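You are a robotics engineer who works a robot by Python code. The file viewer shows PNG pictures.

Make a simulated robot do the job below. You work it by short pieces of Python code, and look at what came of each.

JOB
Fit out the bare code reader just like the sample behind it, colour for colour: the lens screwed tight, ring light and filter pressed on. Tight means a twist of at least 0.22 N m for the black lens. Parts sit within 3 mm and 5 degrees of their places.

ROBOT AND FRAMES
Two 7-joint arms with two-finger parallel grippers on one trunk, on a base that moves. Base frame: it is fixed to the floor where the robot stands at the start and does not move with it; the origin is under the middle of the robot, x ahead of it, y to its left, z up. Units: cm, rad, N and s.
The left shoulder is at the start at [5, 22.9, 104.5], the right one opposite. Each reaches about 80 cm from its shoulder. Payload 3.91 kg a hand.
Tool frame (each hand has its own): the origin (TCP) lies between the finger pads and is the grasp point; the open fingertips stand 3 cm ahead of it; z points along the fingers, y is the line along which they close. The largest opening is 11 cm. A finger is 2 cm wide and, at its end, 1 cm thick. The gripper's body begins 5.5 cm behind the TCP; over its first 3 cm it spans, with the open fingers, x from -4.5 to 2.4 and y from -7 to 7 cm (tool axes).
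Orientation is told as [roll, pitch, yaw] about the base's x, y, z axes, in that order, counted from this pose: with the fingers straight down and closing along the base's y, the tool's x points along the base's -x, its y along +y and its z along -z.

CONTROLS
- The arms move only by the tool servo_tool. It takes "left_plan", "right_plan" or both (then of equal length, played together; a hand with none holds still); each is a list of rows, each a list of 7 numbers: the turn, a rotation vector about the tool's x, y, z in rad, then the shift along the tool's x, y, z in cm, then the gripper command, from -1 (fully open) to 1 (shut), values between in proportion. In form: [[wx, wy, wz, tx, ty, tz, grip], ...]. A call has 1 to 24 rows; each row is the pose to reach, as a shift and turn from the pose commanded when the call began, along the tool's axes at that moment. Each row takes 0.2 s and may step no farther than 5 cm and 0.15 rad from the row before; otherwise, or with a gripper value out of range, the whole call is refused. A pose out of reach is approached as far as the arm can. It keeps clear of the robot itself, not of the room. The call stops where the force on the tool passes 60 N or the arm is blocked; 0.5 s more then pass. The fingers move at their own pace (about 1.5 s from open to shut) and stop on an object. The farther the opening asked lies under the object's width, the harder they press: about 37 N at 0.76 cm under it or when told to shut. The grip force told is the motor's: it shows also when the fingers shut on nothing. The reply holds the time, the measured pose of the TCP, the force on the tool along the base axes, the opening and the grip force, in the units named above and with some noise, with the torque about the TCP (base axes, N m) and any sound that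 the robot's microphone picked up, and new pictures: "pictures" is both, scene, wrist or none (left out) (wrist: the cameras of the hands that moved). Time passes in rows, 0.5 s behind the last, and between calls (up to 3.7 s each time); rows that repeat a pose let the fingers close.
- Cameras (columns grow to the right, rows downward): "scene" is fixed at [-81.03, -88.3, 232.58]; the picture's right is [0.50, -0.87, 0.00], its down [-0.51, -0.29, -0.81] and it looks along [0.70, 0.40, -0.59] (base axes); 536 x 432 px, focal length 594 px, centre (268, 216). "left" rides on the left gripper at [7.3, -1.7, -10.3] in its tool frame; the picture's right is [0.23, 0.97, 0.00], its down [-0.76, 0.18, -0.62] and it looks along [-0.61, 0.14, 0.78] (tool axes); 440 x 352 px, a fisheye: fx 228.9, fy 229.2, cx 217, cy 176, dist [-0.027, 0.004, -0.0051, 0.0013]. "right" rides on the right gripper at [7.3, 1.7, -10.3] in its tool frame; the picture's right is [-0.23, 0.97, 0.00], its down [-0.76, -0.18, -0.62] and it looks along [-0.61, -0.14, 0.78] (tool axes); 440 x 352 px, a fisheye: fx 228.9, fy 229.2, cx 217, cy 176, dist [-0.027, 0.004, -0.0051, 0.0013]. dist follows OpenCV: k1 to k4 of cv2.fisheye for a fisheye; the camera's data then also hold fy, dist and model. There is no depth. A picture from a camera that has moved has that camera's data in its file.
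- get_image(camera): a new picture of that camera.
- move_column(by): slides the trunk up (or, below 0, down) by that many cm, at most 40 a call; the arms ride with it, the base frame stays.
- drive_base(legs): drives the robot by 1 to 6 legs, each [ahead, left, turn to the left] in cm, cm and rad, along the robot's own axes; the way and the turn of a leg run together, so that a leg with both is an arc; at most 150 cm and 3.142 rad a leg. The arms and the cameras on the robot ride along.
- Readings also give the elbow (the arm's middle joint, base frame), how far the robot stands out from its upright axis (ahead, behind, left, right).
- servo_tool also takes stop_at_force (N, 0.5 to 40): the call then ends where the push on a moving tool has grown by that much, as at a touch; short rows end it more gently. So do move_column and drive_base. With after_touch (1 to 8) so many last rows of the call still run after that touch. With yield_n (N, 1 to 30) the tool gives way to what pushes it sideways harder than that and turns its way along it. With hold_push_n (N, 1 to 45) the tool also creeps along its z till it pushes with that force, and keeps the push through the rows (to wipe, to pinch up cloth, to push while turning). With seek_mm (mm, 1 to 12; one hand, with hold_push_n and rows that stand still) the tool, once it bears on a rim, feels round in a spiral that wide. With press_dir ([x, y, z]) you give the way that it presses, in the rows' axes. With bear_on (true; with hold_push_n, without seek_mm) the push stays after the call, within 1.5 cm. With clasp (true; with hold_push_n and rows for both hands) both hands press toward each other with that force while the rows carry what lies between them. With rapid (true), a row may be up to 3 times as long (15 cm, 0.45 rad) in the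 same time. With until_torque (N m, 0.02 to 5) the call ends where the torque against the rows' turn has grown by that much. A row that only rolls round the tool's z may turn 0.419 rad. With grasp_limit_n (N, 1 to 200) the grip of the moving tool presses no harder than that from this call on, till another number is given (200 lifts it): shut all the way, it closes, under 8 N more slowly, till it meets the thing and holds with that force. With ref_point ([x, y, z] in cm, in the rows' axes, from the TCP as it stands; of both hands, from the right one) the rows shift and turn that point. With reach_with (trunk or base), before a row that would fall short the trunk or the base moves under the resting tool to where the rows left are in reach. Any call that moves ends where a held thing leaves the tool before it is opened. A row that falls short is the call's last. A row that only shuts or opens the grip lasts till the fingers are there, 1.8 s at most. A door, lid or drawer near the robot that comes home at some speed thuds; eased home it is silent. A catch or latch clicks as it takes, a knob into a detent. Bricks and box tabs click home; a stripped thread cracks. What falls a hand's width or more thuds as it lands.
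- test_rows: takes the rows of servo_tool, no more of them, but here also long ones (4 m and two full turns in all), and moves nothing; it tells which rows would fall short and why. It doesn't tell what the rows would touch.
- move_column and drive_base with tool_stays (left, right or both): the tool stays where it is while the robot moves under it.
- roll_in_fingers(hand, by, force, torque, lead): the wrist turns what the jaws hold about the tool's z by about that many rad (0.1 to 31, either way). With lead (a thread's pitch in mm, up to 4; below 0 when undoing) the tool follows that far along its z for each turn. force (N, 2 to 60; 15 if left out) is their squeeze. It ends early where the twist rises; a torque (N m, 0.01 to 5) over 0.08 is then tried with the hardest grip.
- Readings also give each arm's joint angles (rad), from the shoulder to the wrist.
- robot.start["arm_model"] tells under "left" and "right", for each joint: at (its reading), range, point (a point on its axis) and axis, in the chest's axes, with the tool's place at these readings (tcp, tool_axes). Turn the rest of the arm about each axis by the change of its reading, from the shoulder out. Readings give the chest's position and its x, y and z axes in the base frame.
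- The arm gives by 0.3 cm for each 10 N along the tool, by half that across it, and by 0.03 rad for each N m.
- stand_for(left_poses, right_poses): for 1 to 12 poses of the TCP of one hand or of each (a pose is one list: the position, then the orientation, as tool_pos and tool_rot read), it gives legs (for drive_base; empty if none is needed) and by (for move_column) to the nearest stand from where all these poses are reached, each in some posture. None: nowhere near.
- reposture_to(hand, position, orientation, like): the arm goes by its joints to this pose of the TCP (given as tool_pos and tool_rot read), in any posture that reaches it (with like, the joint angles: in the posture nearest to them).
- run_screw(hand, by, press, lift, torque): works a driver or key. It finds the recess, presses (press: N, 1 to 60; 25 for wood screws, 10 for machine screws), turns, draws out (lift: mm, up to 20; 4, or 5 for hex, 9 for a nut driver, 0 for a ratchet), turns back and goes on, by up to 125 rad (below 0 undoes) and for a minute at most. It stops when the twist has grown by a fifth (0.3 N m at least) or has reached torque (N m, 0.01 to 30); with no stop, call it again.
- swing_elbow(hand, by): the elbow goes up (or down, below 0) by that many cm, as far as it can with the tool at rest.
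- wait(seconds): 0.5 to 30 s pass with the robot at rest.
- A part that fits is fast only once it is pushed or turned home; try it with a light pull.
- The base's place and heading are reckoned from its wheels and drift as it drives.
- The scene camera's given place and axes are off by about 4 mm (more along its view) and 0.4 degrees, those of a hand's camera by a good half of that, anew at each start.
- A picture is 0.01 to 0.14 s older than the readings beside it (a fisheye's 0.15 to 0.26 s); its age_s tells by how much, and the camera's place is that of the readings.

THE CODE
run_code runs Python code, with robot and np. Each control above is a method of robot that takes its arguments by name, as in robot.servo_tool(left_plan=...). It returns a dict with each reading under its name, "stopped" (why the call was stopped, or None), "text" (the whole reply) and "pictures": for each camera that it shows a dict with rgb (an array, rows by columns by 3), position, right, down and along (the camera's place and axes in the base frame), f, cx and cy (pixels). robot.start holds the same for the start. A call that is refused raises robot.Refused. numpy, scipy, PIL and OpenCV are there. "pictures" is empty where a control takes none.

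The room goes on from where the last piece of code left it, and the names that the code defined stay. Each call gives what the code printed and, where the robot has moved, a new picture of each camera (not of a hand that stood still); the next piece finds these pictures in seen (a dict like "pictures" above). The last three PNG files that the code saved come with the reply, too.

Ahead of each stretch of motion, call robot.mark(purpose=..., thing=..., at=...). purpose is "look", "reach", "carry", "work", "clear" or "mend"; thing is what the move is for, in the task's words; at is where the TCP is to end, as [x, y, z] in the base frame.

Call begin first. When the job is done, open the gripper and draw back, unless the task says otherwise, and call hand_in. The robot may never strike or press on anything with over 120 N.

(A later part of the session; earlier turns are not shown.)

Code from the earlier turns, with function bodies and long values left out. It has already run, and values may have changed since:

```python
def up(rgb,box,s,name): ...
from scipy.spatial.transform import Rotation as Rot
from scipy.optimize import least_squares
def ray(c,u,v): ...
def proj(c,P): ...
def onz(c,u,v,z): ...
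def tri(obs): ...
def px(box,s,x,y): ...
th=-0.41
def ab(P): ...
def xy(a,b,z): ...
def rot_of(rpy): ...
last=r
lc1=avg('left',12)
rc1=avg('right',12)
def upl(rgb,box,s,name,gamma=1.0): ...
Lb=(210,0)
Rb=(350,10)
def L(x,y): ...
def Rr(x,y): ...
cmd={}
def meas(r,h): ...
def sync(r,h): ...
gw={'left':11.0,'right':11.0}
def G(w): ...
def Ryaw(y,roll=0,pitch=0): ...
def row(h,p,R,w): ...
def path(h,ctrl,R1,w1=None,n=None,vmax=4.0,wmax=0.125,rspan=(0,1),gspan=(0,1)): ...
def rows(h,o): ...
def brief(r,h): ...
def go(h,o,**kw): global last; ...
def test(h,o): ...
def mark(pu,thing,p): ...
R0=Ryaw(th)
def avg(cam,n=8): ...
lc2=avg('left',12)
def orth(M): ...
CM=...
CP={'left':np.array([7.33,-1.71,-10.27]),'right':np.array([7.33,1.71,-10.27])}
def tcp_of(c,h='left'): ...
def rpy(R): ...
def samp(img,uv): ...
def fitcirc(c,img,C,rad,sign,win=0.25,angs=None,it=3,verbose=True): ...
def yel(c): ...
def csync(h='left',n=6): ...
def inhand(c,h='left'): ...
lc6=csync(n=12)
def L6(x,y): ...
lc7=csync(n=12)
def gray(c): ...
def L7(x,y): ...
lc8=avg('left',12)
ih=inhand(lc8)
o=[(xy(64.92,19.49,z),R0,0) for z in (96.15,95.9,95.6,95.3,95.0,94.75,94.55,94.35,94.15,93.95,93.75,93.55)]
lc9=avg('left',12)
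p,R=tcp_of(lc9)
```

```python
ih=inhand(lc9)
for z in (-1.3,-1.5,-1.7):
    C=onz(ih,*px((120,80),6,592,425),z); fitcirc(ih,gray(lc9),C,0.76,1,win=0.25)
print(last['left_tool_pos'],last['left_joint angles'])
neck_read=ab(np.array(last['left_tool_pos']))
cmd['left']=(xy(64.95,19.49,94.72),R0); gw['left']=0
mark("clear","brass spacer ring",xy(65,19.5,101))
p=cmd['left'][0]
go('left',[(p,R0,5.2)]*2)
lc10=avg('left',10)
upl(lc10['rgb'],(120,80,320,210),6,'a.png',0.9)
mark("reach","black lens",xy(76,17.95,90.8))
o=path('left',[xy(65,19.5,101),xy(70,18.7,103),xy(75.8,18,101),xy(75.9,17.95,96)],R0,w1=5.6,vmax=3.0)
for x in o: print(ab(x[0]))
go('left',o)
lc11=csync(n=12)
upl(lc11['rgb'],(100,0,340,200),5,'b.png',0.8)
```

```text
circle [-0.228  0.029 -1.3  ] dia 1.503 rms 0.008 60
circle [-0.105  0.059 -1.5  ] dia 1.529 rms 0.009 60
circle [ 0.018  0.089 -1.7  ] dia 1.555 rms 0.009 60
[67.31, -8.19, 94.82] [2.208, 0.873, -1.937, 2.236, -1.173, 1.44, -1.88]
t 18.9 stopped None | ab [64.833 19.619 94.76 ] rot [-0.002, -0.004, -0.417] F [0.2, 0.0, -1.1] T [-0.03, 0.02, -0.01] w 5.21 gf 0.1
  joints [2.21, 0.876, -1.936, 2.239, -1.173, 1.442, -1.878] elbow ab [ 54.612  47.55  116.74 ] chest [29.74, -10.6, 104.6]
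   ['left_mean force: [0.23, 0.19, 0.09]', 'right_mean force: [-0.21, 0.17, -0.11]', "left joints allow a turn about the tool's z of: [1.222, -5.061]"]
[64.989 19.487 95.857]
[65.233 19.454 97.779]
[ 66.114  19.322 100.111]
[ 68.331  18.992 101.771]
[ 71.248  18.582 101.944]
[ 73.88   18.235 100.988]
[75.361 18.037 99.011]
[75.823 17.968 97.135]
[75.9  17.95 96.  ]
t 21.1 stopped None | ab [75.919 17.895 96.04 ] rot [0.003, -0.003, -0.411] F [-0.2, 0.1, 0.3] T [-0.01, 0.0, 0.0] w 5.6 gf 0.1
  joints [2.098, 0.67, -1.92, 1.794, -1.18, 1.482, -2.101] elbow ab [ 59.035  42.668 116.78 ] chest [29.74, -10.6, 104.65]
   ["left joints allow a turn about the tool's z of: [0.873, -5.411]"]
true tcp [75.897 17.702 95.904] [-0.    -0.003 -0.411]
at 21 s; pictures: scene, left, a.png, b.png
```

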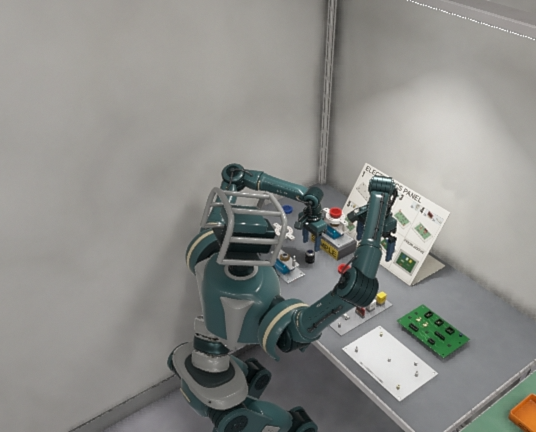

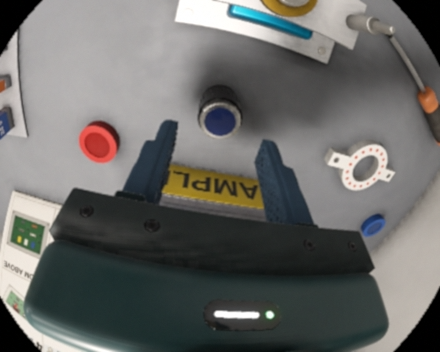

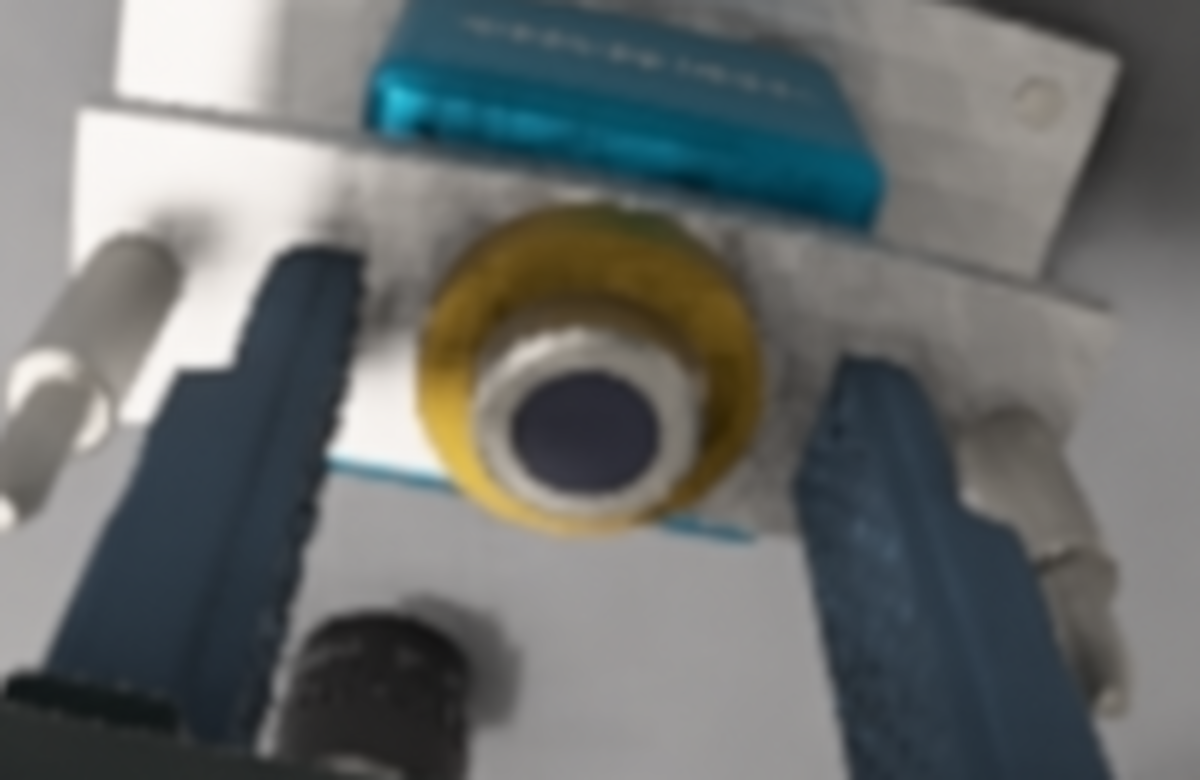

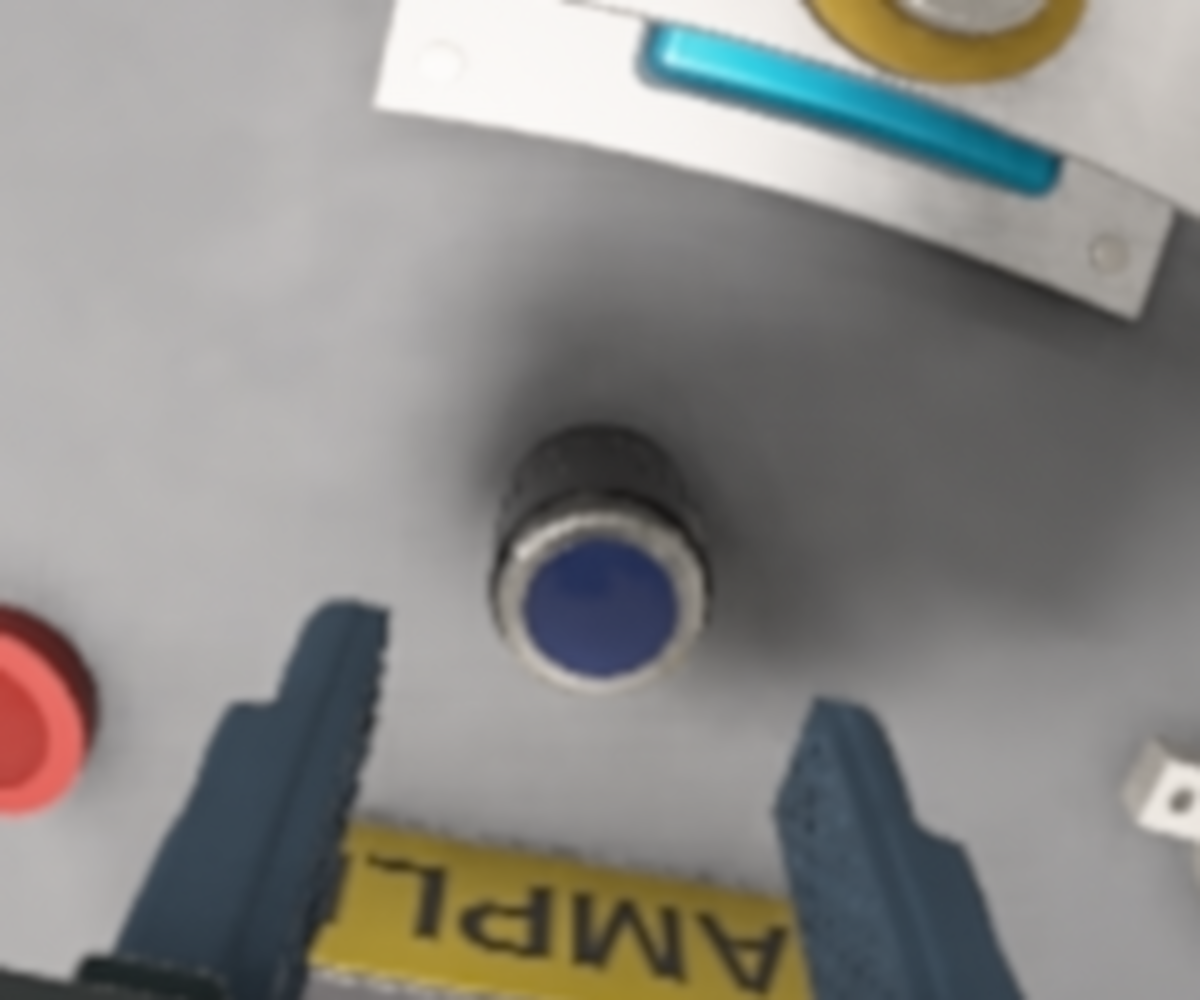

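```python
def blue(c): a=c['rgb']; return a[...,2]-(a[...,0]+a[...,1])/2
ih=inhand(lc11)
for z in (-5.0,-5.5,-6.0):
    print(z)
    C=onz(ih,*px((100,0),5,601,608),z); fitcirc(ih,blue(lc11),C,1.15,-1,win=0.25)
    C=onz(lc1,*px(Lb,8,270,826),96+z); fitcirc(lc1,blue(lc1),C,1.15,-1,win=0.3)
    C=onz(rc1,*px(Rb,10,368,753),96+z); fitcirc(rc1,blue(rc1),C,1.15,-1,win=0.4)
fitcirc(ih,gray(lc11),xy(0,0.2,-10.1),1.65,1,win=0.3,angs=np.r_[100:260:5])
print('bottom near edge',ab(onz(ih,*px((100,0),5,598,426),-10.1)))
upl(lc11['rgb'],(185,75,255,150),13,'a.png',0.6)
upl(lc10['rgb'],(155,170,215,225),15,'b.png',0.6)
upl(lc11['rgb'],(315,130,405,200),12,'c.png',1.2)
```

```text
-5.0
circle [-0.458  0.101 -5.   ] dia 2.257 rms 0.009 60
circle [75.648 17.677 91.   ] dia 2.141 rms 0.025 60
circle [75.52  17.312 91.   ] dia 2.262 rms 0.039 60
-5.5
circle [-0.233  0.16  -5.5  ] dia 2.33 rms 0.009 60
circle [75.814 17.776 90.5  ] dia 2.174 rms 0.025 60
circle [75.713 17.733 90.5  ] dia 2.285 rms 0.04 60
-6.0
circle [-0.008  0.219 -6.   ] dia 2.405 rms 0.009 60
circle [75.979 17.876 90.   ] dia 2.205 rms 0.026 60
circle [75.906 18.152 90.   ] dia 2.312 rms 0.04 60
circle [ -0.197   0.145 -10.1  ] dia 3.438 rms 0.069 32
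bottom near edge [ -1.809  -0.215 -10.1  ]
at 21 s; pictures: a.png, b.png, c.png
```

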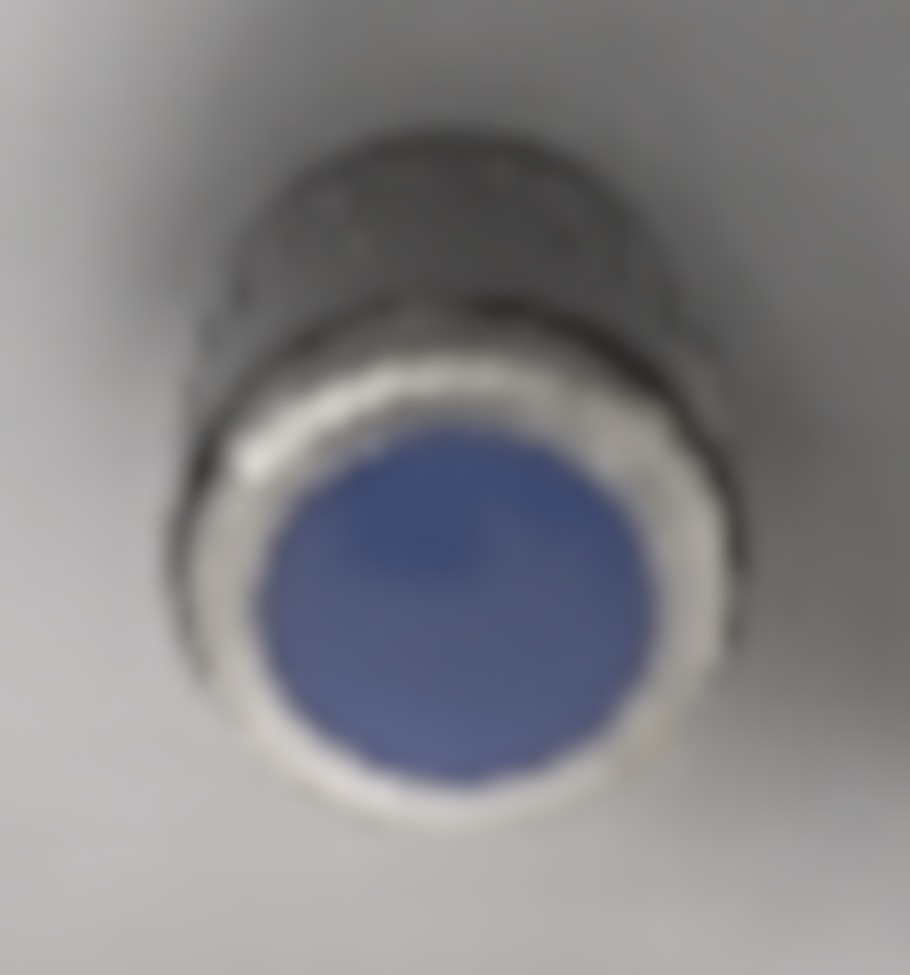

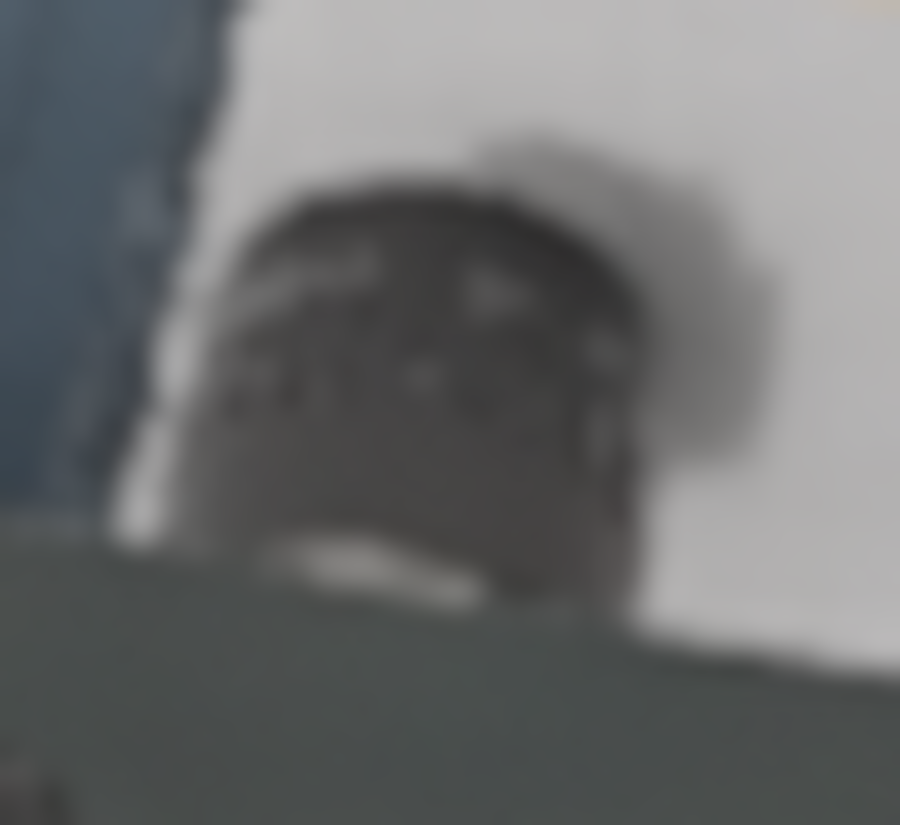

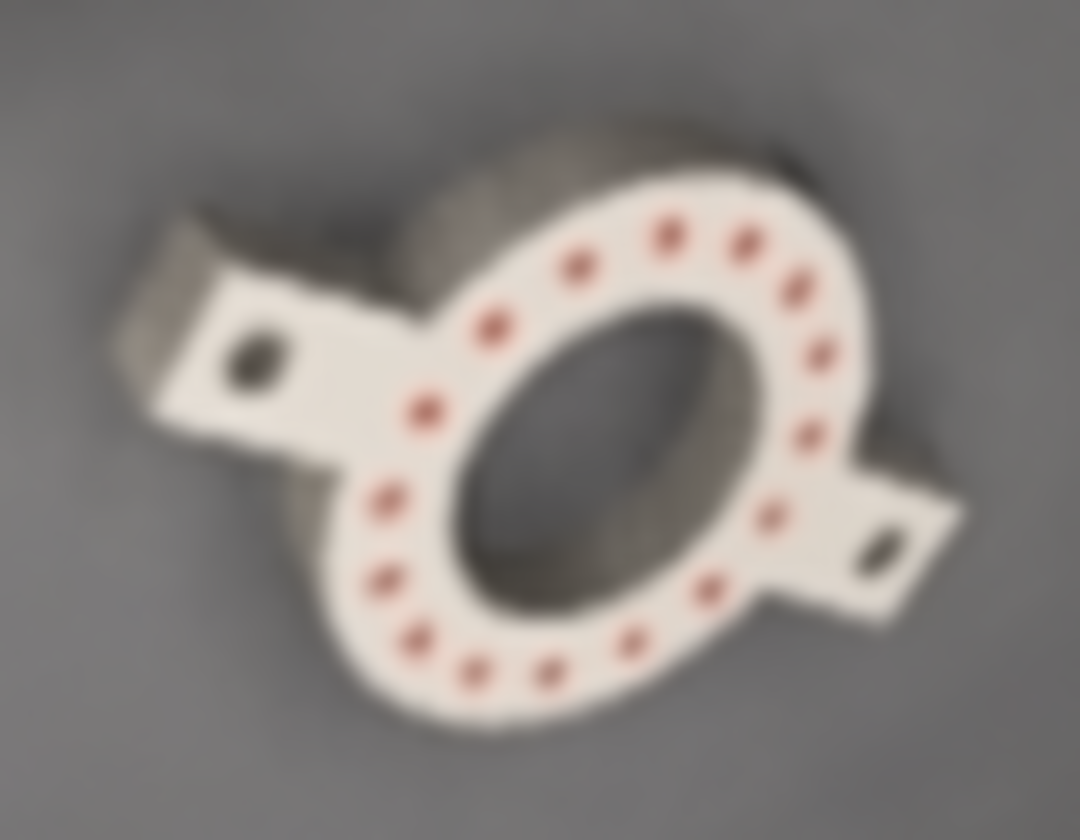

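```python
cmd['left']=(xy(75.9,17.95,96.0),R0)
g=xy(75.75,18.0,90.8)
o=path('left',[xy(75.76,18.0,93.5),g],R0,w1=4.8,vmax=1.6)
go('left',o)
lc12=avg('left',10); ih=inhand(lc12)
for z in (-0.2,-0.4,-0.6):
    C=xy(0,0.1,z); fitcirc(ih,blue(lc12),C,1.15,-1,win=0.35)
fitcirc(ih,gray(lc12),xy(0,0.1,-4.9),1.65,1,win=0.3,angs=np.r_[110:250:5])
upl(lc12['rgb'],(140,80,300,220),7,'a.png',0.7)
for c,w in ((lc2,5.63),(lc12,last['left_width'])):
    print([ (sy,sx,proj(inhand(c),R0@np.array([sx,sy*w/2,3]))[0]) for sy in (-1,1) for sx in (1,-1)])
```

```text
t 22.5 stopped None | ab [75.711 17.696 90.75 ] rot [0.003, -0.003, -0.411] F [0.2, -1.0, 0.0] T [0.01, 0.01, -0.01] w 4.84 gf 0.0
  joints [2.021, 0.674, -1.977, 1.843, -1.265, 1.374, -2.068] elbow ab [ 59.918  42.769 115.23 ] chest [29.65, -10.53, 104.73]
   ["left joints allow a turn about the tool's z of: [0.873, -5.236]"]
circle [-0.287  0.147 -0.2  ] dia 2.286 rms 0.011 60
circle [-0.152  0.182 -0.4  ] dia 2.329 rms 0.011 60
circle [-0.016  0.218 -0.6  ] dia 2.373 rms 0.012 60
circle [-0.116  0.169 -4.9  ] dia 3.441 rms 0.013 28
[(-1, 1, array([177.408, 118.49 ])), (-1, -1, array([173.348, 144.696])), (1, 1, array([261.547, 136.145])), (1, -1, array([252.371, 160.1  ]))]
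[(-1, 1, array([183.454, 119.591])), (-1, -1, array([178.995, 145.728])), (1, 1, array([256.014, 134.828])), (1, -1, array([247.12 , 159.013]))]
at 22 s; pictures: scene, left, a.png
```

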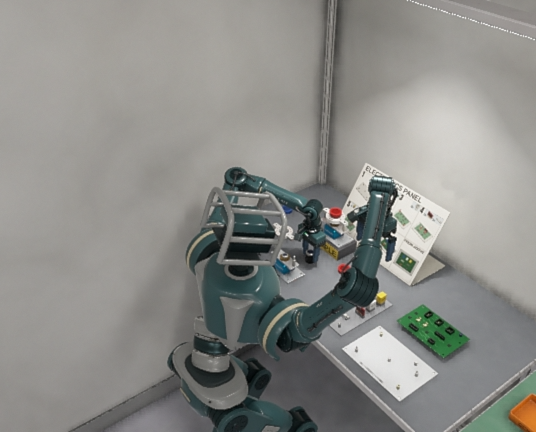

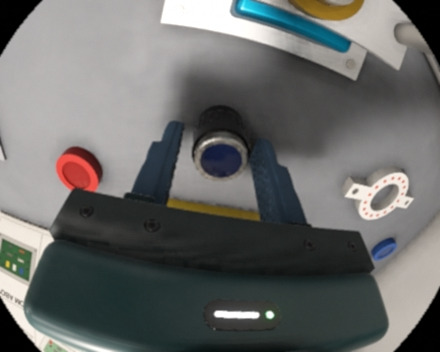

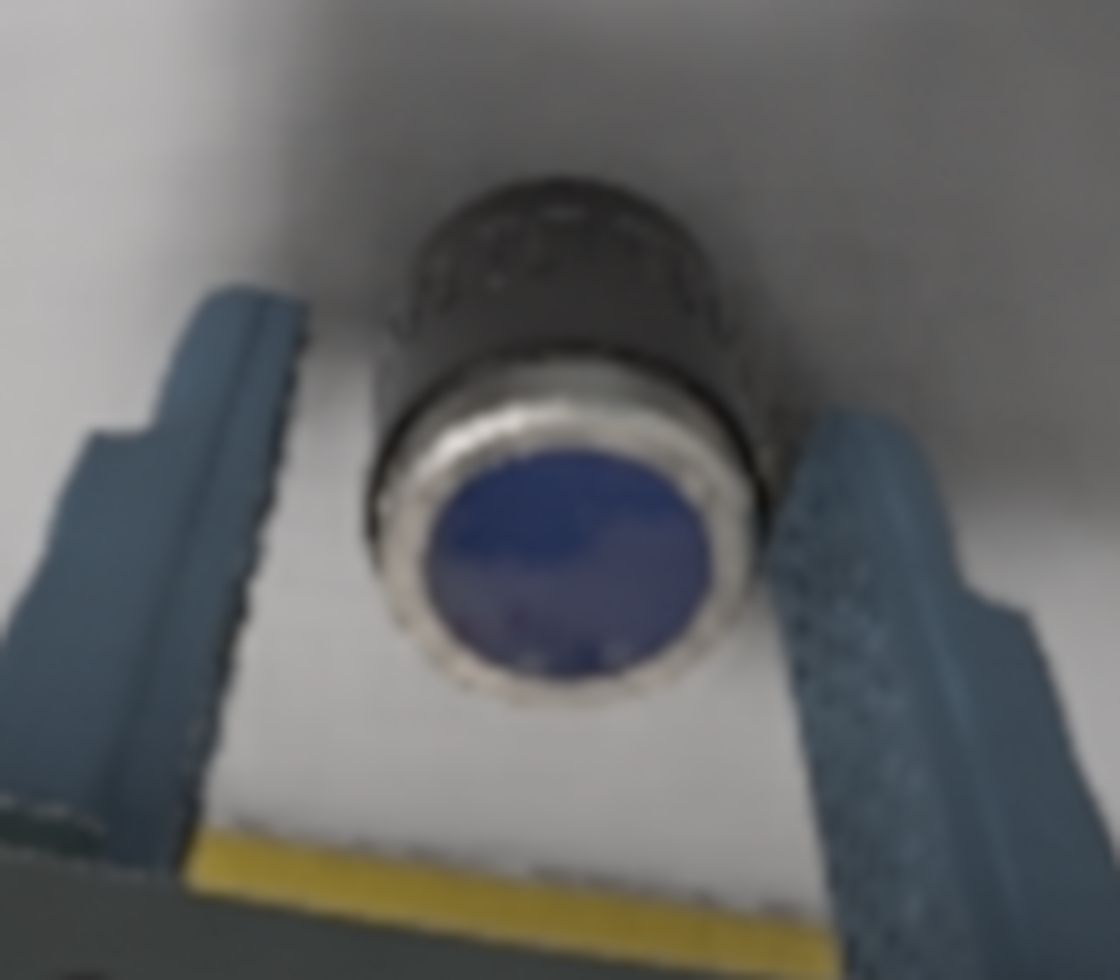

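```python
g=xy(75.53,18.06,90.8)
go('left',[(g,R0,4.3),(g,R0,0),(g,R0,0),(g,R0,0)],grasp_limit_n=25)
lc13=avg('left',12); ih=inhand(lc13)
for z in (-0.2,-0.4,-0.6):
    C=xy(0,0.1,z); fitcirc(ih,blue(lc13),C,1.15,-1,win=0.35)
fitcirc(ih,gray(lc13),xy(0,0.1,-4.9),1.65,1,win=0.3,angs=np.r_[110:250:5])
upl(lc13['rgb'],(140,80,300,220),7,'a.png',0.7)
for dy in (1.57,2.4,3.14,4.2):
    R1=Ryaw(th+dy)
    o=[(xy(75.5,18,101),Ryaw(th+dy*0.3),0),(xy(70,19,103),Ryaw(th+dy*0.65),0),(xy(65,19.5,100),R1,0),(xy(65,19.5,97),R1,0)]
    print(dy); test('left',o)
```

```text
t 23.9 stopped None | ab [75.434 17.881 90.74 ] rot [0.004, -0.003, -0.41] F [-0.3, 0.0, 0.3] T [0.03, 0.0, 0.02] w 3.46 gf 22.1
  joints [2.023, 0.681, -1.979, 1.854, -1.269, 1.374, -2.065] elbow ab [ 59.702  42.991 115.04 ] chest [29.65, -10.53, 104.72]
   ['left_mean force: [0.05, 0.31, -0.05]', 'right_mean force: [-0.27, -0.03, 0.01]', "left joints allow a turn about the tool's z of: [0.873, -5.236]"]
circle [ 0.157  0.077 -0.2  ] dia 2.343 rms 0.014 60
circle [ 0.299  0.11  -0.4  ] dia 2.387 rms 0.014 60
circle [ 0.442  0.146 -0.6  ] dia 2.433 rms 0.015 60
circle [ 0.291  0.087 -4.9  ] dia 3.523 rms 0.021 28
1.57
every row is in reach
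2.4
every row is in reach
3.14
every row is in reach
4.2
left hand would fall short: row 3, 4 (row 3: joint 6, 7 at its end (1 is at the shoulder); short by 0.9 cm and 0.803 rad; another posture of the arm reaches the last pose; with reach_with the robot looks for a place from which the rows are in reach)
at 24 s; pictures: scene, left, a.png
```

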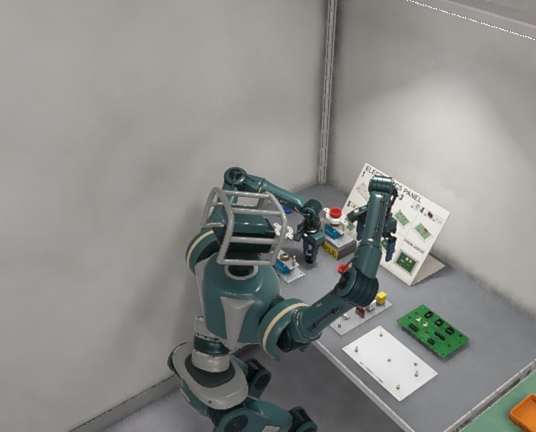

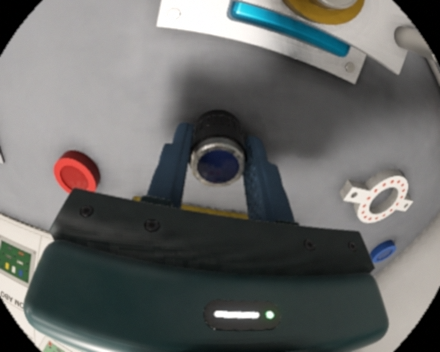

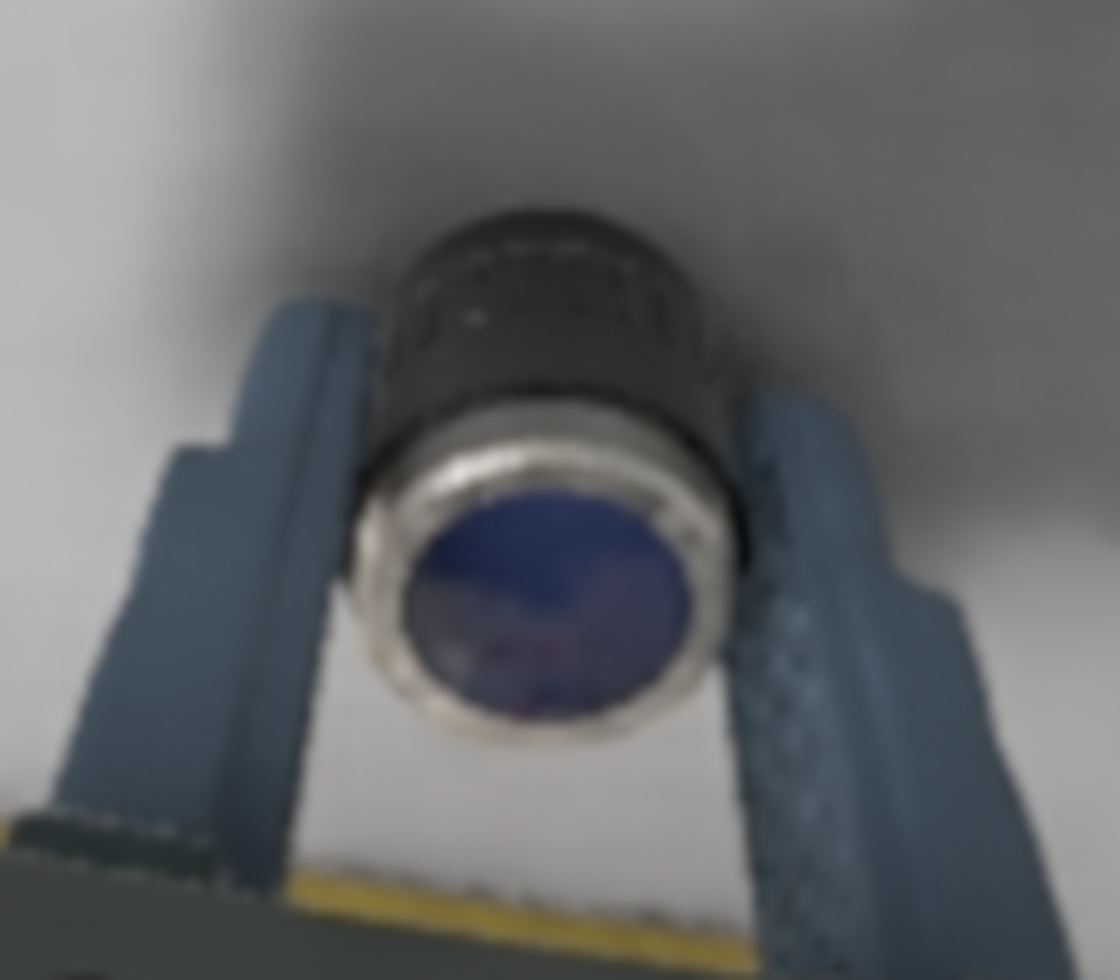

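```python
cmd['left']=(xy(75.53,18.06,90.7),R0)
R90=Ryaw(th+np.pi/2)
o=path('left',[xy(75.4,18.06,99),xy(71,18.8,104),xy(65,19.45,103.5),xy(64.8,19.45,100.0)],R90,vmax=3.0,wmax=0.145,rspan=(0.08,0.98))
for x in o: print(ab(x[0]),round(rpy(x[1])[2]-th,2))
test('left',o)
mark("carry","black lens",xy(64.8,19.45,97.6))
go('left',o)
lc14=avg('left',12); p,R=tcp_of(lc14); print(ab(p),rpy(R))
upl(lc14['rgb'],(130,10,310,210),5,'a.png',0.8)
rc14=avg('right',8)
upl(rc14['rgb'],(350,10,440,110),10,'b.png',0.9)
```

```text
[75.519 18.061 91.231] 0.0
[75.489 18.063 92.037] 0.0
[75.426 18.071 93.081] 0.05
[75.308 18.088 94.324] 0.15
[75.104 18.118 95.723] 0.27
[74.772 18.169 97.229] 0.39
[74.252 18.249 98.777] 0.53
[ 73.466  18.368 100.266] 0.66
[ 72.35   18.533 101.543] 0.8
[ 70.951  18.73  102.463] 0.94
[ 69.432  18.929 103.028] 1.07
[ 67.916  19.115 103.222] 1.2
[ 66.546  19.273 102.951] 1.31
[ 65.556  19.38  102.217] 1.41
[ 65.049  19.431 101.309] 1.5
[ 64.855  19.447 100.528] 1.56
[ 64.8   19.45 100.  ] 1.57
every row is in reach
t 27.8 stopped None | ab [ 64.689  19.524 100.1  ] rot [0.001, -0.002, 1.155] F [0.0, 0.6, 0.2] T [-0.01, -0.04, 0.02] w 3.46 gf 21.6
  joints [2.492, 0.805, -2.089, 2.168, -0.958, 1.426, -0.417] elbow ab [ 51.443  45.911 122.28 ] chest [29.75, -10.51, 104.75]
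   ["left joints allow a turn about the tool's z of: [2.793, -3.665]"]
[ 64.77   19.362 100.041] [ 0.    -0.     1.156]
at 28 s; pictures: scene, left, a.png, b.png
```

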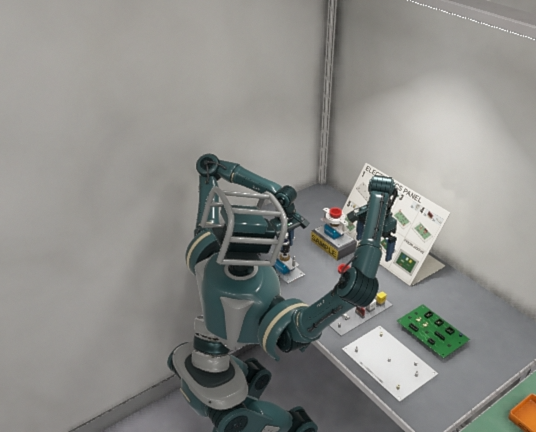

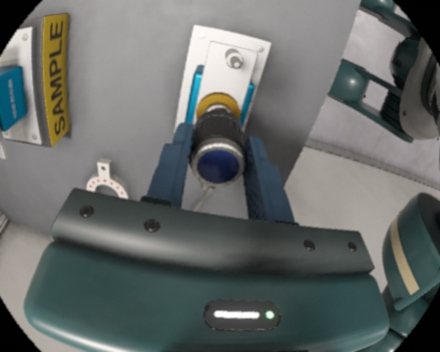

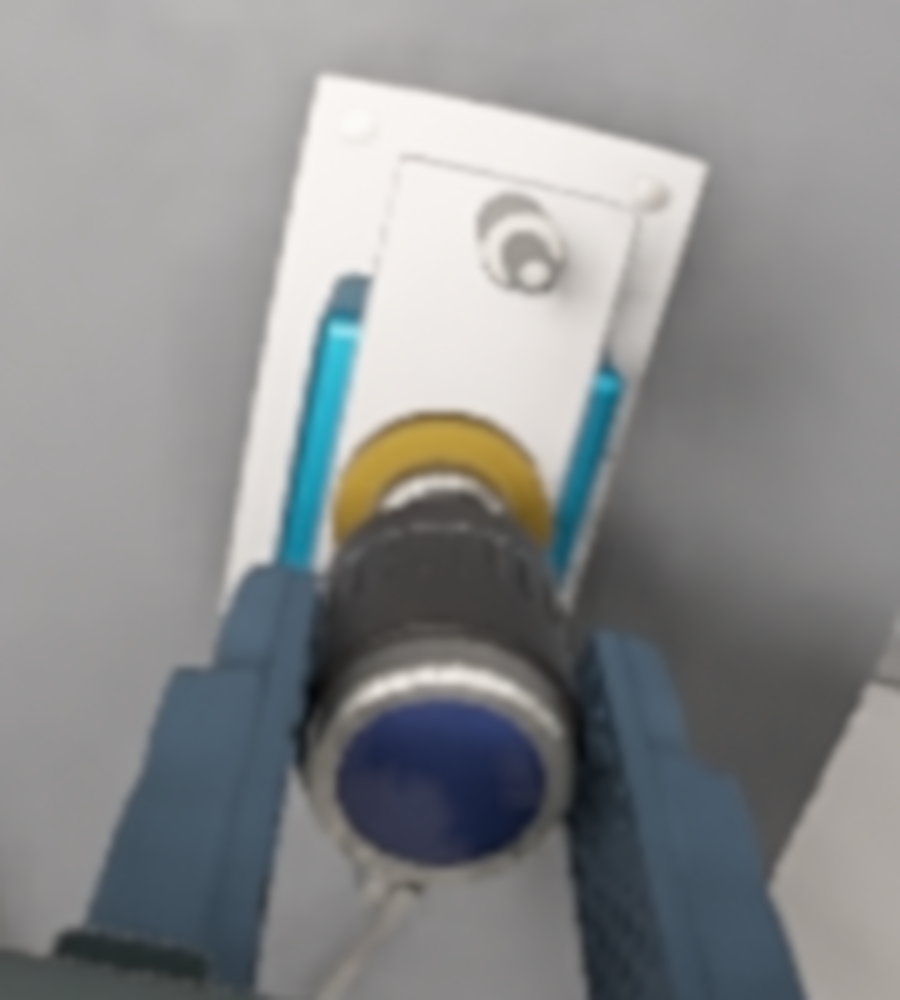

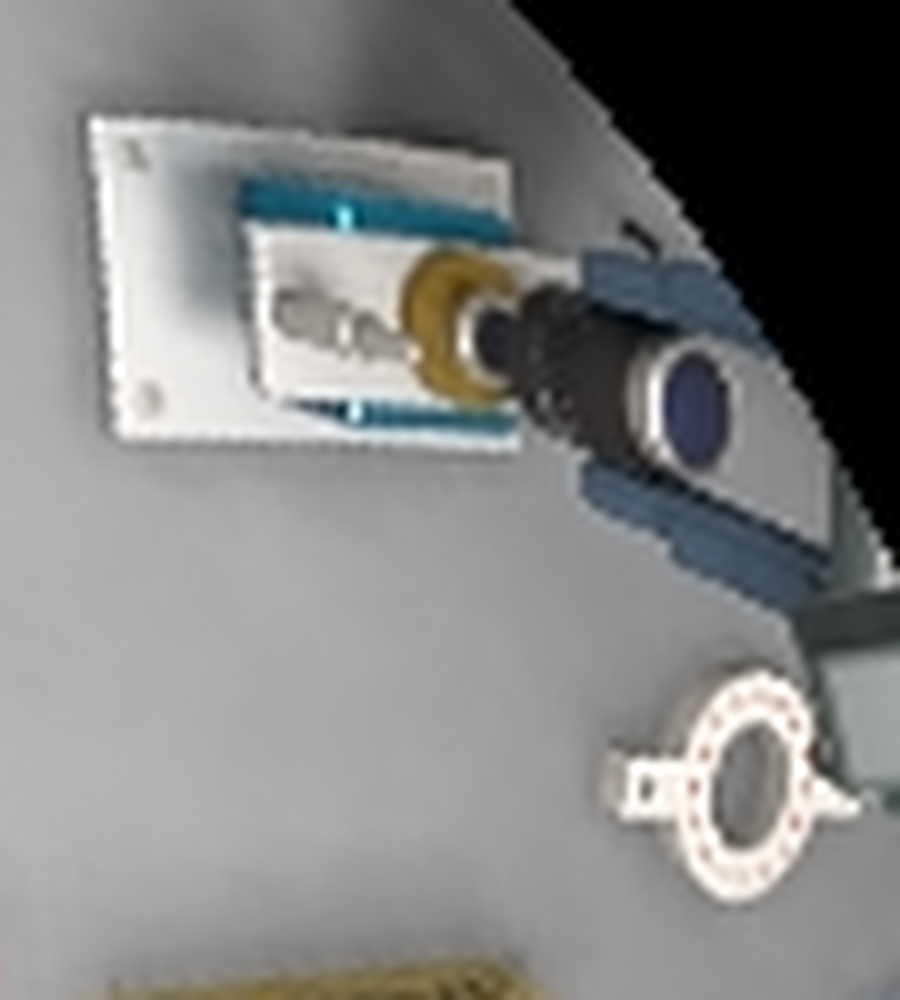

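```python
OBS=[]
def add(name,c,h,box,s,d):
    for k,(x,y) in d.items(): OBS.append((name,k,np.array(px(box,s,x,y))))
    VIEWS[name]=(c,h)
VIEWS={}
add('14',lc14,'left',(130,10),5,dict(bfr=(320,73),bnr=(708,166),tfr=(400,155),tnr=(637,207),pR=(535,273),sfr=(358,123),snr=(650,196)))
add('9',lc9,'left',(120,80),6,dict(tnr=(85,101),tnl=(1130,315),bnl=(1127,55),snl=(1047,96),pR=(7,503),pL=(1120,692),n=(592,425)))
add('7',lc7,'left',(120,70),6,dict(tnr=(151,107),tnl=(1110,315),bnl=(1108,85),snl=(1033,122),pR=(84,459),pL=(1100,645),n=(621,405)))
add('6',lc6,'left',(90,30),5,dict(bnr=(346,86),bnl=(1003,231),tnr=(322,240),tnl=(990,380),snl=(944,261),snr=(385,137),pR=(284,458),pL=(975,593)))
add('11',lc11,'left',(100,0),5,dict(bfr=(373,107),bfl=(1138,320),sfr=(442,62),sfl=(1109,254)))
add('1',lc1,'left',(210,0),8,dict(bnr=(170,58),bfr=(80,412),bnl=(820,262),bfl=(708,590),snr=(207,114),sfr=(135,382),snl=(762,292),sfl=(684,534),tnl=(836,356),tfl=(770,542),tfr=(165,355),pL=(858,477),n=(537,355)))
add('r1',rc1,'right',(350,10),10,dict(bnr=(88,118),bfr=(115,442),bnl=(510,160),bfl=(520,455),tnl=(614,270),tfl=(617,426),tfr=(258,400),tnr=(248,230),pL=(714,391),pR=(412,353),n=(494,345),snr=(133,158),sfr=(152,402)))
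def model(m):
    a0,b0,psi,bx,by,zb,sx,sy,zs,tx,ty,zt_,d,zp,zn=m
    out={}
    def P(da,db,z): return xy(a0+da*np.cos(psi)-db*np.sin(psi),b0+da*np.sin(psi)+db*np.cos(psi),z)
    for n,sa in (('n',-1),('f',1)):
        for l,sb in (('r',-1),('l',1)):
            out['b'+n+l]=P(sa*bx,sb*by,zb);out['s'+n+l]=P(sa*sx,sb*sy,zs);out['t'+n+l]=P(sa*tx,sb*ty,zt_)
    out['pR']=P(0,-d,zp);out['pL']=P(0,d,zp);out['n']=P(0,0,zn)
    return out
def camfrom(c,h,p,R,mc):
    d=dict(c); d['position']=p+R@(CP[h]+mc[:3]); M=R@Rot.from_rotvec(mc[3:6]).as_matrix()@CM[h]
    d['right'],d['down'],d['along']=M[:,0],M[:,1],M[:,2]; return d
def BA(extra=None):
    names=list(VIEWS); base={n:tcp_of(*VIEWS[n]) for n in names}
    def unpack(x):
        m=x[:15];mc={'left':x[15:21],'right':x[21:27]};poses={}
        for i,n in enumerate(names):
            q=x[27+6*i:33+6*i];poses[n]=(base[n][0]+q[:3],Rot.from_rotvec(q[3:]).as_matrix()@base[n][1])
        return m,mc,poses
    def res(x):
        m,mc,poses=unpack(x);M=model(m);cams={n:camfrom(VIEWS[n][0],VIEWS[n][1],*poses[n],mc[VIEWS[n][1]]) for n in names}
        r=[(proj(cams[n],M[k])[0]-uv)/0.4 for n,k,uv in OBS]
        pri=np.r_[np.tile([.25]*3+[.005]*3,2),np.tile([.1]*3+[.002]*3,len(names))]
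        return np.r_[np.concatenate(r),x[15:]/pri]
    x0=np.r_[65,19.4,0,4,7,86.4,3,6,86.5,2,6,91,5.2,96,93,np.zeros(12+6*len(names))]
    f=least_squares(res,x0,loss='soft_l1',x_scale='jac'); m,mc,poses=unpack(f.x)
    sd=np.sqrt(np.diag(np.linalg.inv(f.jac.T@f.jac)))
    print(dict(zip('a0 b0 psi bx by zb sx sy zs tx ty zt d zp zn'.split(),np.round(m,3))));print('sd',sd[:21]);print(mc,'rms px',0.4*np.std(f.fun[:2*len(OBS)]))
    for n in names:
        p,R=poses[n]; print(n,'pose',ab(p),rpy(R),'neck in hand',ab(R0@(R.T@(model(m)['n']-p))), 'nominal cam',ab(R0@(Rot.from_rotvec(mc[VIEWS[n][1]][3:]).as_matrix().T@(R.T@(model(m)['n']-p)-CP[VIEWS[n][1]]-mc[VIEWS[n][1]][:3])+CP[VIEWS[n][1]])))
    return m,mc,poses
m,mc,poses=BA()
```

```text
{'a0': np.float64(64.82), 'b0': np.float64(19.356), 'psi': np.float64(0.002), 'bx': np.float64(4.017), 'by': np.float64(7.023), 'zb': np.float64(86.367), 'sx': np.float64(3.026), 'sy': np.float64(6.025), 'zs': np.float64(86.403), 'tx': np.float64(1.968), 'ty': np.float64(6.001), 'zt': np.float64(91.248), 'd': np.float64(5.198), 'zp': np.float64(95.767), 'zn': np.float64(92.898)}
sd [0.083 0.087 0.004 0.03  0.047 0.319 0.025 0.043 0.319 0.023 0.044 0.297 0.04  0.278 0.289 0.108 0.092 0.239 0.002 0.003 0.004]
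{'left': array([ 0.206, -0.131, -0.079,  0.   , -0.   ,  0.002]), 'right': array([-0.002,  0.067,  0.084,  0.004, -0.002, -0.002])} rms px 0.25881748521411646
14 pose [ 64.787  19.353 100.037] [0.    0.    1.156] neck in hand [ 0.004 -0.035 -7.138] nominal cam [ 0.199  0.112 -7.221]
9 pose [65.038 19.418 94.501] [-0.002 -0.003 -0.42 ] neck in hand [-0.222 -0.061 -1.602] nominal cam [-0.025  0.086 -1.684]
7 pose [65.153 19.151 96.094] [-0.001 -0.003 -0.417] neck in hand [-0.343  0.205 -3.195] nominal cam [-0.147  0.351 -3.277]
6 pose [64.945 19.385 99.783] [ 0.003  0.003 -0.412] neck in hand [-0.101 -0.046 -6.885] nominal cam [ 0.094  0.1   -6.968]
11 pose [75.932 17.718 96.049] [ 0.    -0.003 -0.411] neck in hand [-11.125   1.622  -3.115] nominal cam [-10.931   1.745  -3.193]
1 pose [ 71.723  12.655 114.588] [ 0.     0.    -0.418] neck in hand [ -6.953   6.641 -21.692] nominal cam [ -6.778   6.773 -21.772]
r1 pose [ 66.016 -21.079 124.373] [-0.001 -0.001 -0.419] neck in hand [ -1.579  40.441 -31.45 ] nominal cam [ -1.582  40.551 -31.202]
at 28 s; pictures: none, as the robot has not moved
```

```python
a_,b_=64.79,19.47
o=[(xy(a_,b_,z),R90,0) for z in (99.5,99.0,98.5,98.1,97.85,97.65,97.45,97.25,97.05,96.85,96.65,96.45)]
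go('left',o,stop_at_force=3)
lc15=avg('left',12); p,R=tcp_of(lc15); print(ab(p),rpy(R))
upl(lc15['rgb'],(130,10,310,210),5,'a.png',0.8)
rc15=avg('right',8)
upl(rc15['rgb'],(365,20,435,70),14,'b.png',0.8)
```

```text
t 29.6 stopped stopped in row 7 (left hand): the force on the tool changed by as much as was asked; the commanded pose now lies on the row's line, as far along as the tool got | ab [64.805 19.432 98.08 ] rot [0.001, -0.002, 1.155] F [0.4, -0.3, 0.9] T [0.03, -0.02, 0.01] w 3.46 gf 21.4
  joints [2.456, 0.812, -2.107, 2.197, -1.009, 1.388, -0.4] elbow ab [ 52.003  46.405 121.7  ] chest [29.74, -10.51, 104.75]
   ["left joints allow a turn about the tool's z of: [2.793, -3.665]", "stopped in row 7 (left hand): the force on the tool changed by as much as was asked; the commanded pose now lies on the row's line, as far along as the tool got"]
[64.809 19.522 98.052] [-0.    -0.002  1.154]
at 30 s; pictures: scene, left, a.png, b.png
```

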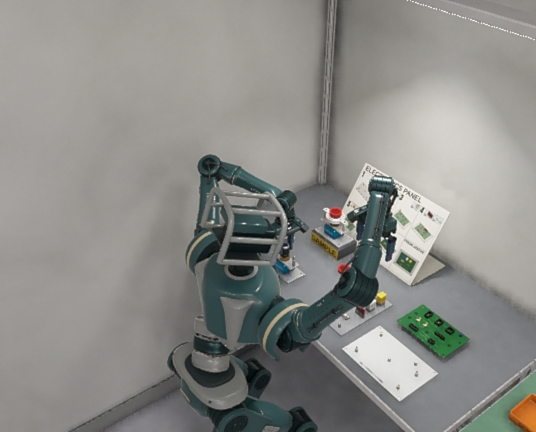

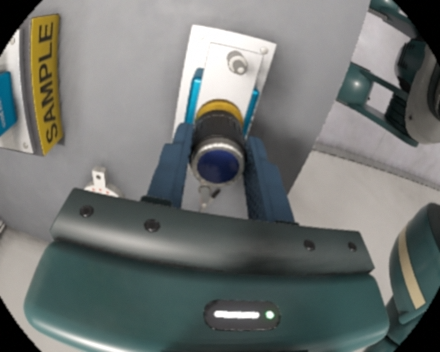

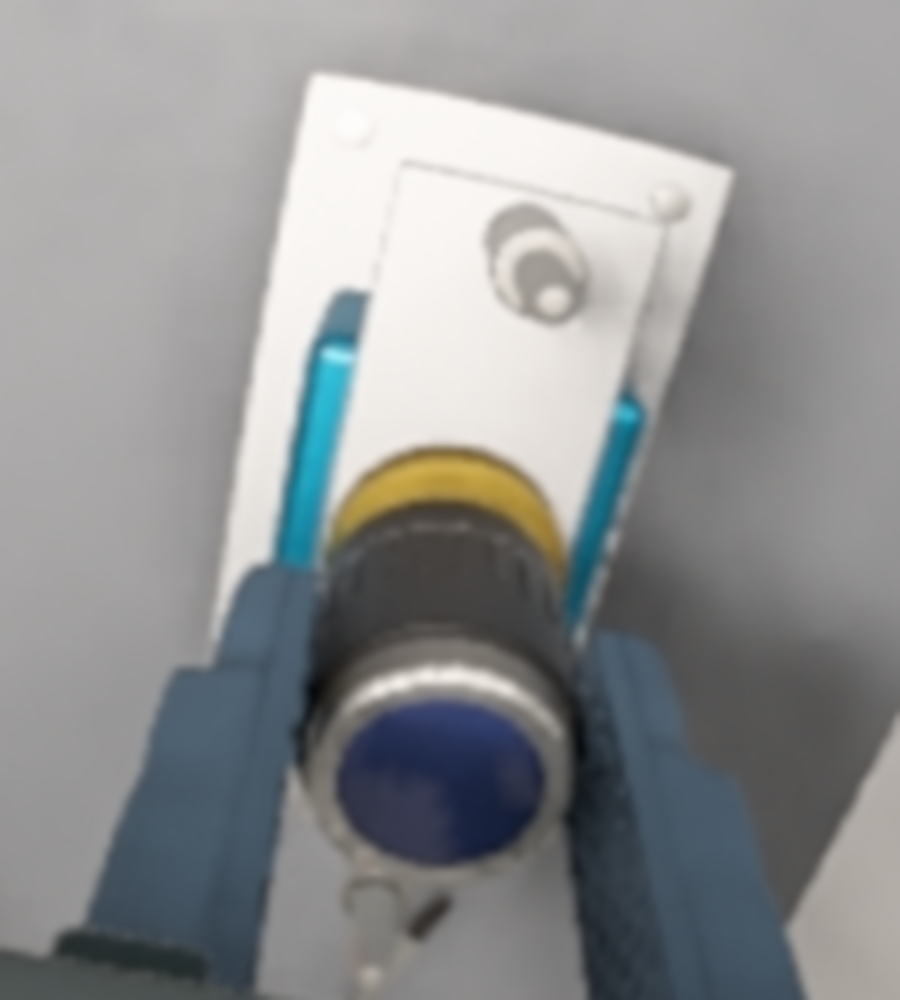

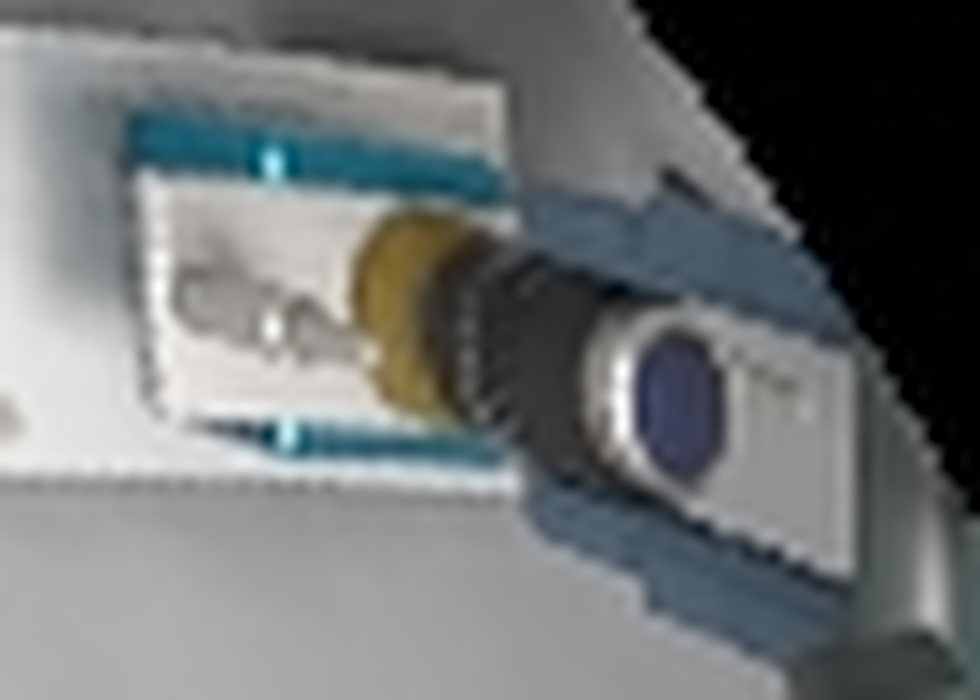

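```python
add('15',lc15,'left',(130,10),5,dict(bfr=(313,72),bnr=(734,173),tfr=(403,161),tnr=(668,219),pR=(553,300),sfr=(352,126),snr=(670,202),pL=(371,976)))
m,mc,poses=BA()
ih=inhand(lc15)
fitcirc(ih,blue(lc15),xy(0,0.1,-0.14),1.15,-1,win=0.35)
fitcirc(ih,gray(lc15),xy(0.15,0.1,-4.64),1.7,1,win=0.25,angs=np.r_[120:240:5])
for z in (-5.9,-6.1,-6.3): fitcirc(ih,yel(lc15),xy(0.15,0.1,z),1.9,-1,win=0.3,angs=np.r_[110:250:5])
```

```text
{'a0': np.float64(64.798), 'b0': np.float64(19.372), 'psi': np.float64(0.002), 'bx': np.float64(4.005), 'by': np.float64(7.01), 'zb': np.float64(86.432), 'sx': np.float64(3.019), 'sy': np.float64(6.031), 'zs': np.float64(86.431), 'tx': np.float64(1.96), 'ty': np.float64(6.005), 'zt': np.float64(91.297), 'd': np.float64(5.199), 'zp': np.float64(95.835), 'zn': np.float64(92.964)}
sd [0.069 0.071 0.004 0.028 0.045 0.306 0.023 0.04  0.306 0.019 0.042 0.283 0.04  0.267 0.277 0.097 0.076 0.236 0.002 0.003 0.004]
{'left': array([ 0.207, -0.115, -0.071, -0.   ,  0.001,  0.002]), 'right': array([ 0.003,  0.09 ,  0.075,  0.004, -0.001, -0.002])} rms px 0.2783680536356079
14 pose [ 64.776  19.394 100.036] [ 0.    -0.     1.156] neck in hand [-0.023 -0.023 -7.072] nominal cam [ 0.19   0.106 -7.14 ]
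9 pose [65.032 19.415 94.575] [-0.003 -0.004 -0.42 ] neck in hand [-0.24  -0.042 -1.611] nominal cam [-0.03   0.088 -1.678]
7 pose [65.154 19.15  96.159] [-0.001 -0.003 -0.417] neck in hand [-0.367  0.222 -3.194] nominal cam [-0.156  0.351 -3.262]
6 pose [64.948 19.382 99.85 ] [ 0.003  0.003 -0.412] neck in hand [-0.128 -0.029 -6.887] nominal cam [ 0.086  0.1   -6.954]
11 pose [75.923 17.716 96.09 ] [ 0.    -0.003 -0.411] neck in hand [-11.137   1.639  -3.092] nominal cam [-10.929   1.745  -3.166]
1 pose [ 71.734  12.659 114.604] [ 0.    -0.    -0.418] neck in hand [ -6.99    6.651 -21.642] nominal cam [ -6.782   6.764 -21.714]
r1 pose [ 66.016 -21.076 124.374] [-0.001 -0.001 -0.419] neck in hand [ -1.6    40.452 -31.387] nominal cam [ -1.587  40.522 -31.16 ]
15 pose [64.819 19.475 97.934] [ 0.    -0.001  1.155] neck in hand [-0.106  0.02  -4.97 ] nominal cam [ 0.106  0.149 -5.038]
circle [ 0.105  0.059 -0.14 ] dia 2.343 rms 0.008 60
circle [ 0.268  0.099 -4.64 ] dia 3.658 rms 0.068 24
circle [ 0.045  0.139 -5.9  ] dia 3.666 rms 0.02 28
circle [ 0.136  0.163 -6.1  ] dia 3.712 rms 0.02 28
circle [ 0.224  0.185 -6.3  ] dia 3.751 rms 0.02 28
at 30 s; pictures: none, as the robot has not moved
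```

```python
mark("work","black lens",xy(64.8,19.4,97.2))
angs=[0,0,0,0.08,0.22,0.42,0.66,0.92,1.18,1.44,1.7,1.96,2.2,2.4,2.52,2.58]
plan=[[0,0,float(a),0,0.05,0,1] for a in angs]
r=robot.servo_tool(left_plan=plan,hold_push_n=5,until_torque=0.15); last=r; brief(r,'left')
lc16=avg('left',12); p,R=tcp_of(lc16); print(ab(p),rpy(R))
upl(lc16['rgb'],(110,10,330,230),5,'a.png',0.8)
rc16=avg('right',8)
upl(rc16['rgb'],(365,20,435,70),14,'b.png',0.8)
```

```text
t 33.2 stopped None | ab [64.745 19.57  97.67 ] rot [0.001, -0.001, -1.428] F [-0.1, 0.6, 5.3] T [0.05, 0.06, 0.0] w 3.46 gf 21.3
  joints [2.047, 0.902, -1.655, 2.21, -1.162, 1.628, -2.847] elbow ab [ 55.132  48.136 114.28 ] chest [29.72, -10.51, 104.76]
   ["left joints allow a turn about the tool's z of: [0.175, -6.109]"]
[64.653 19.469 97.605] [ 0.001 -0.002 -1.427]
at 33 s; pictures: scene, left, a.png, b.png
```

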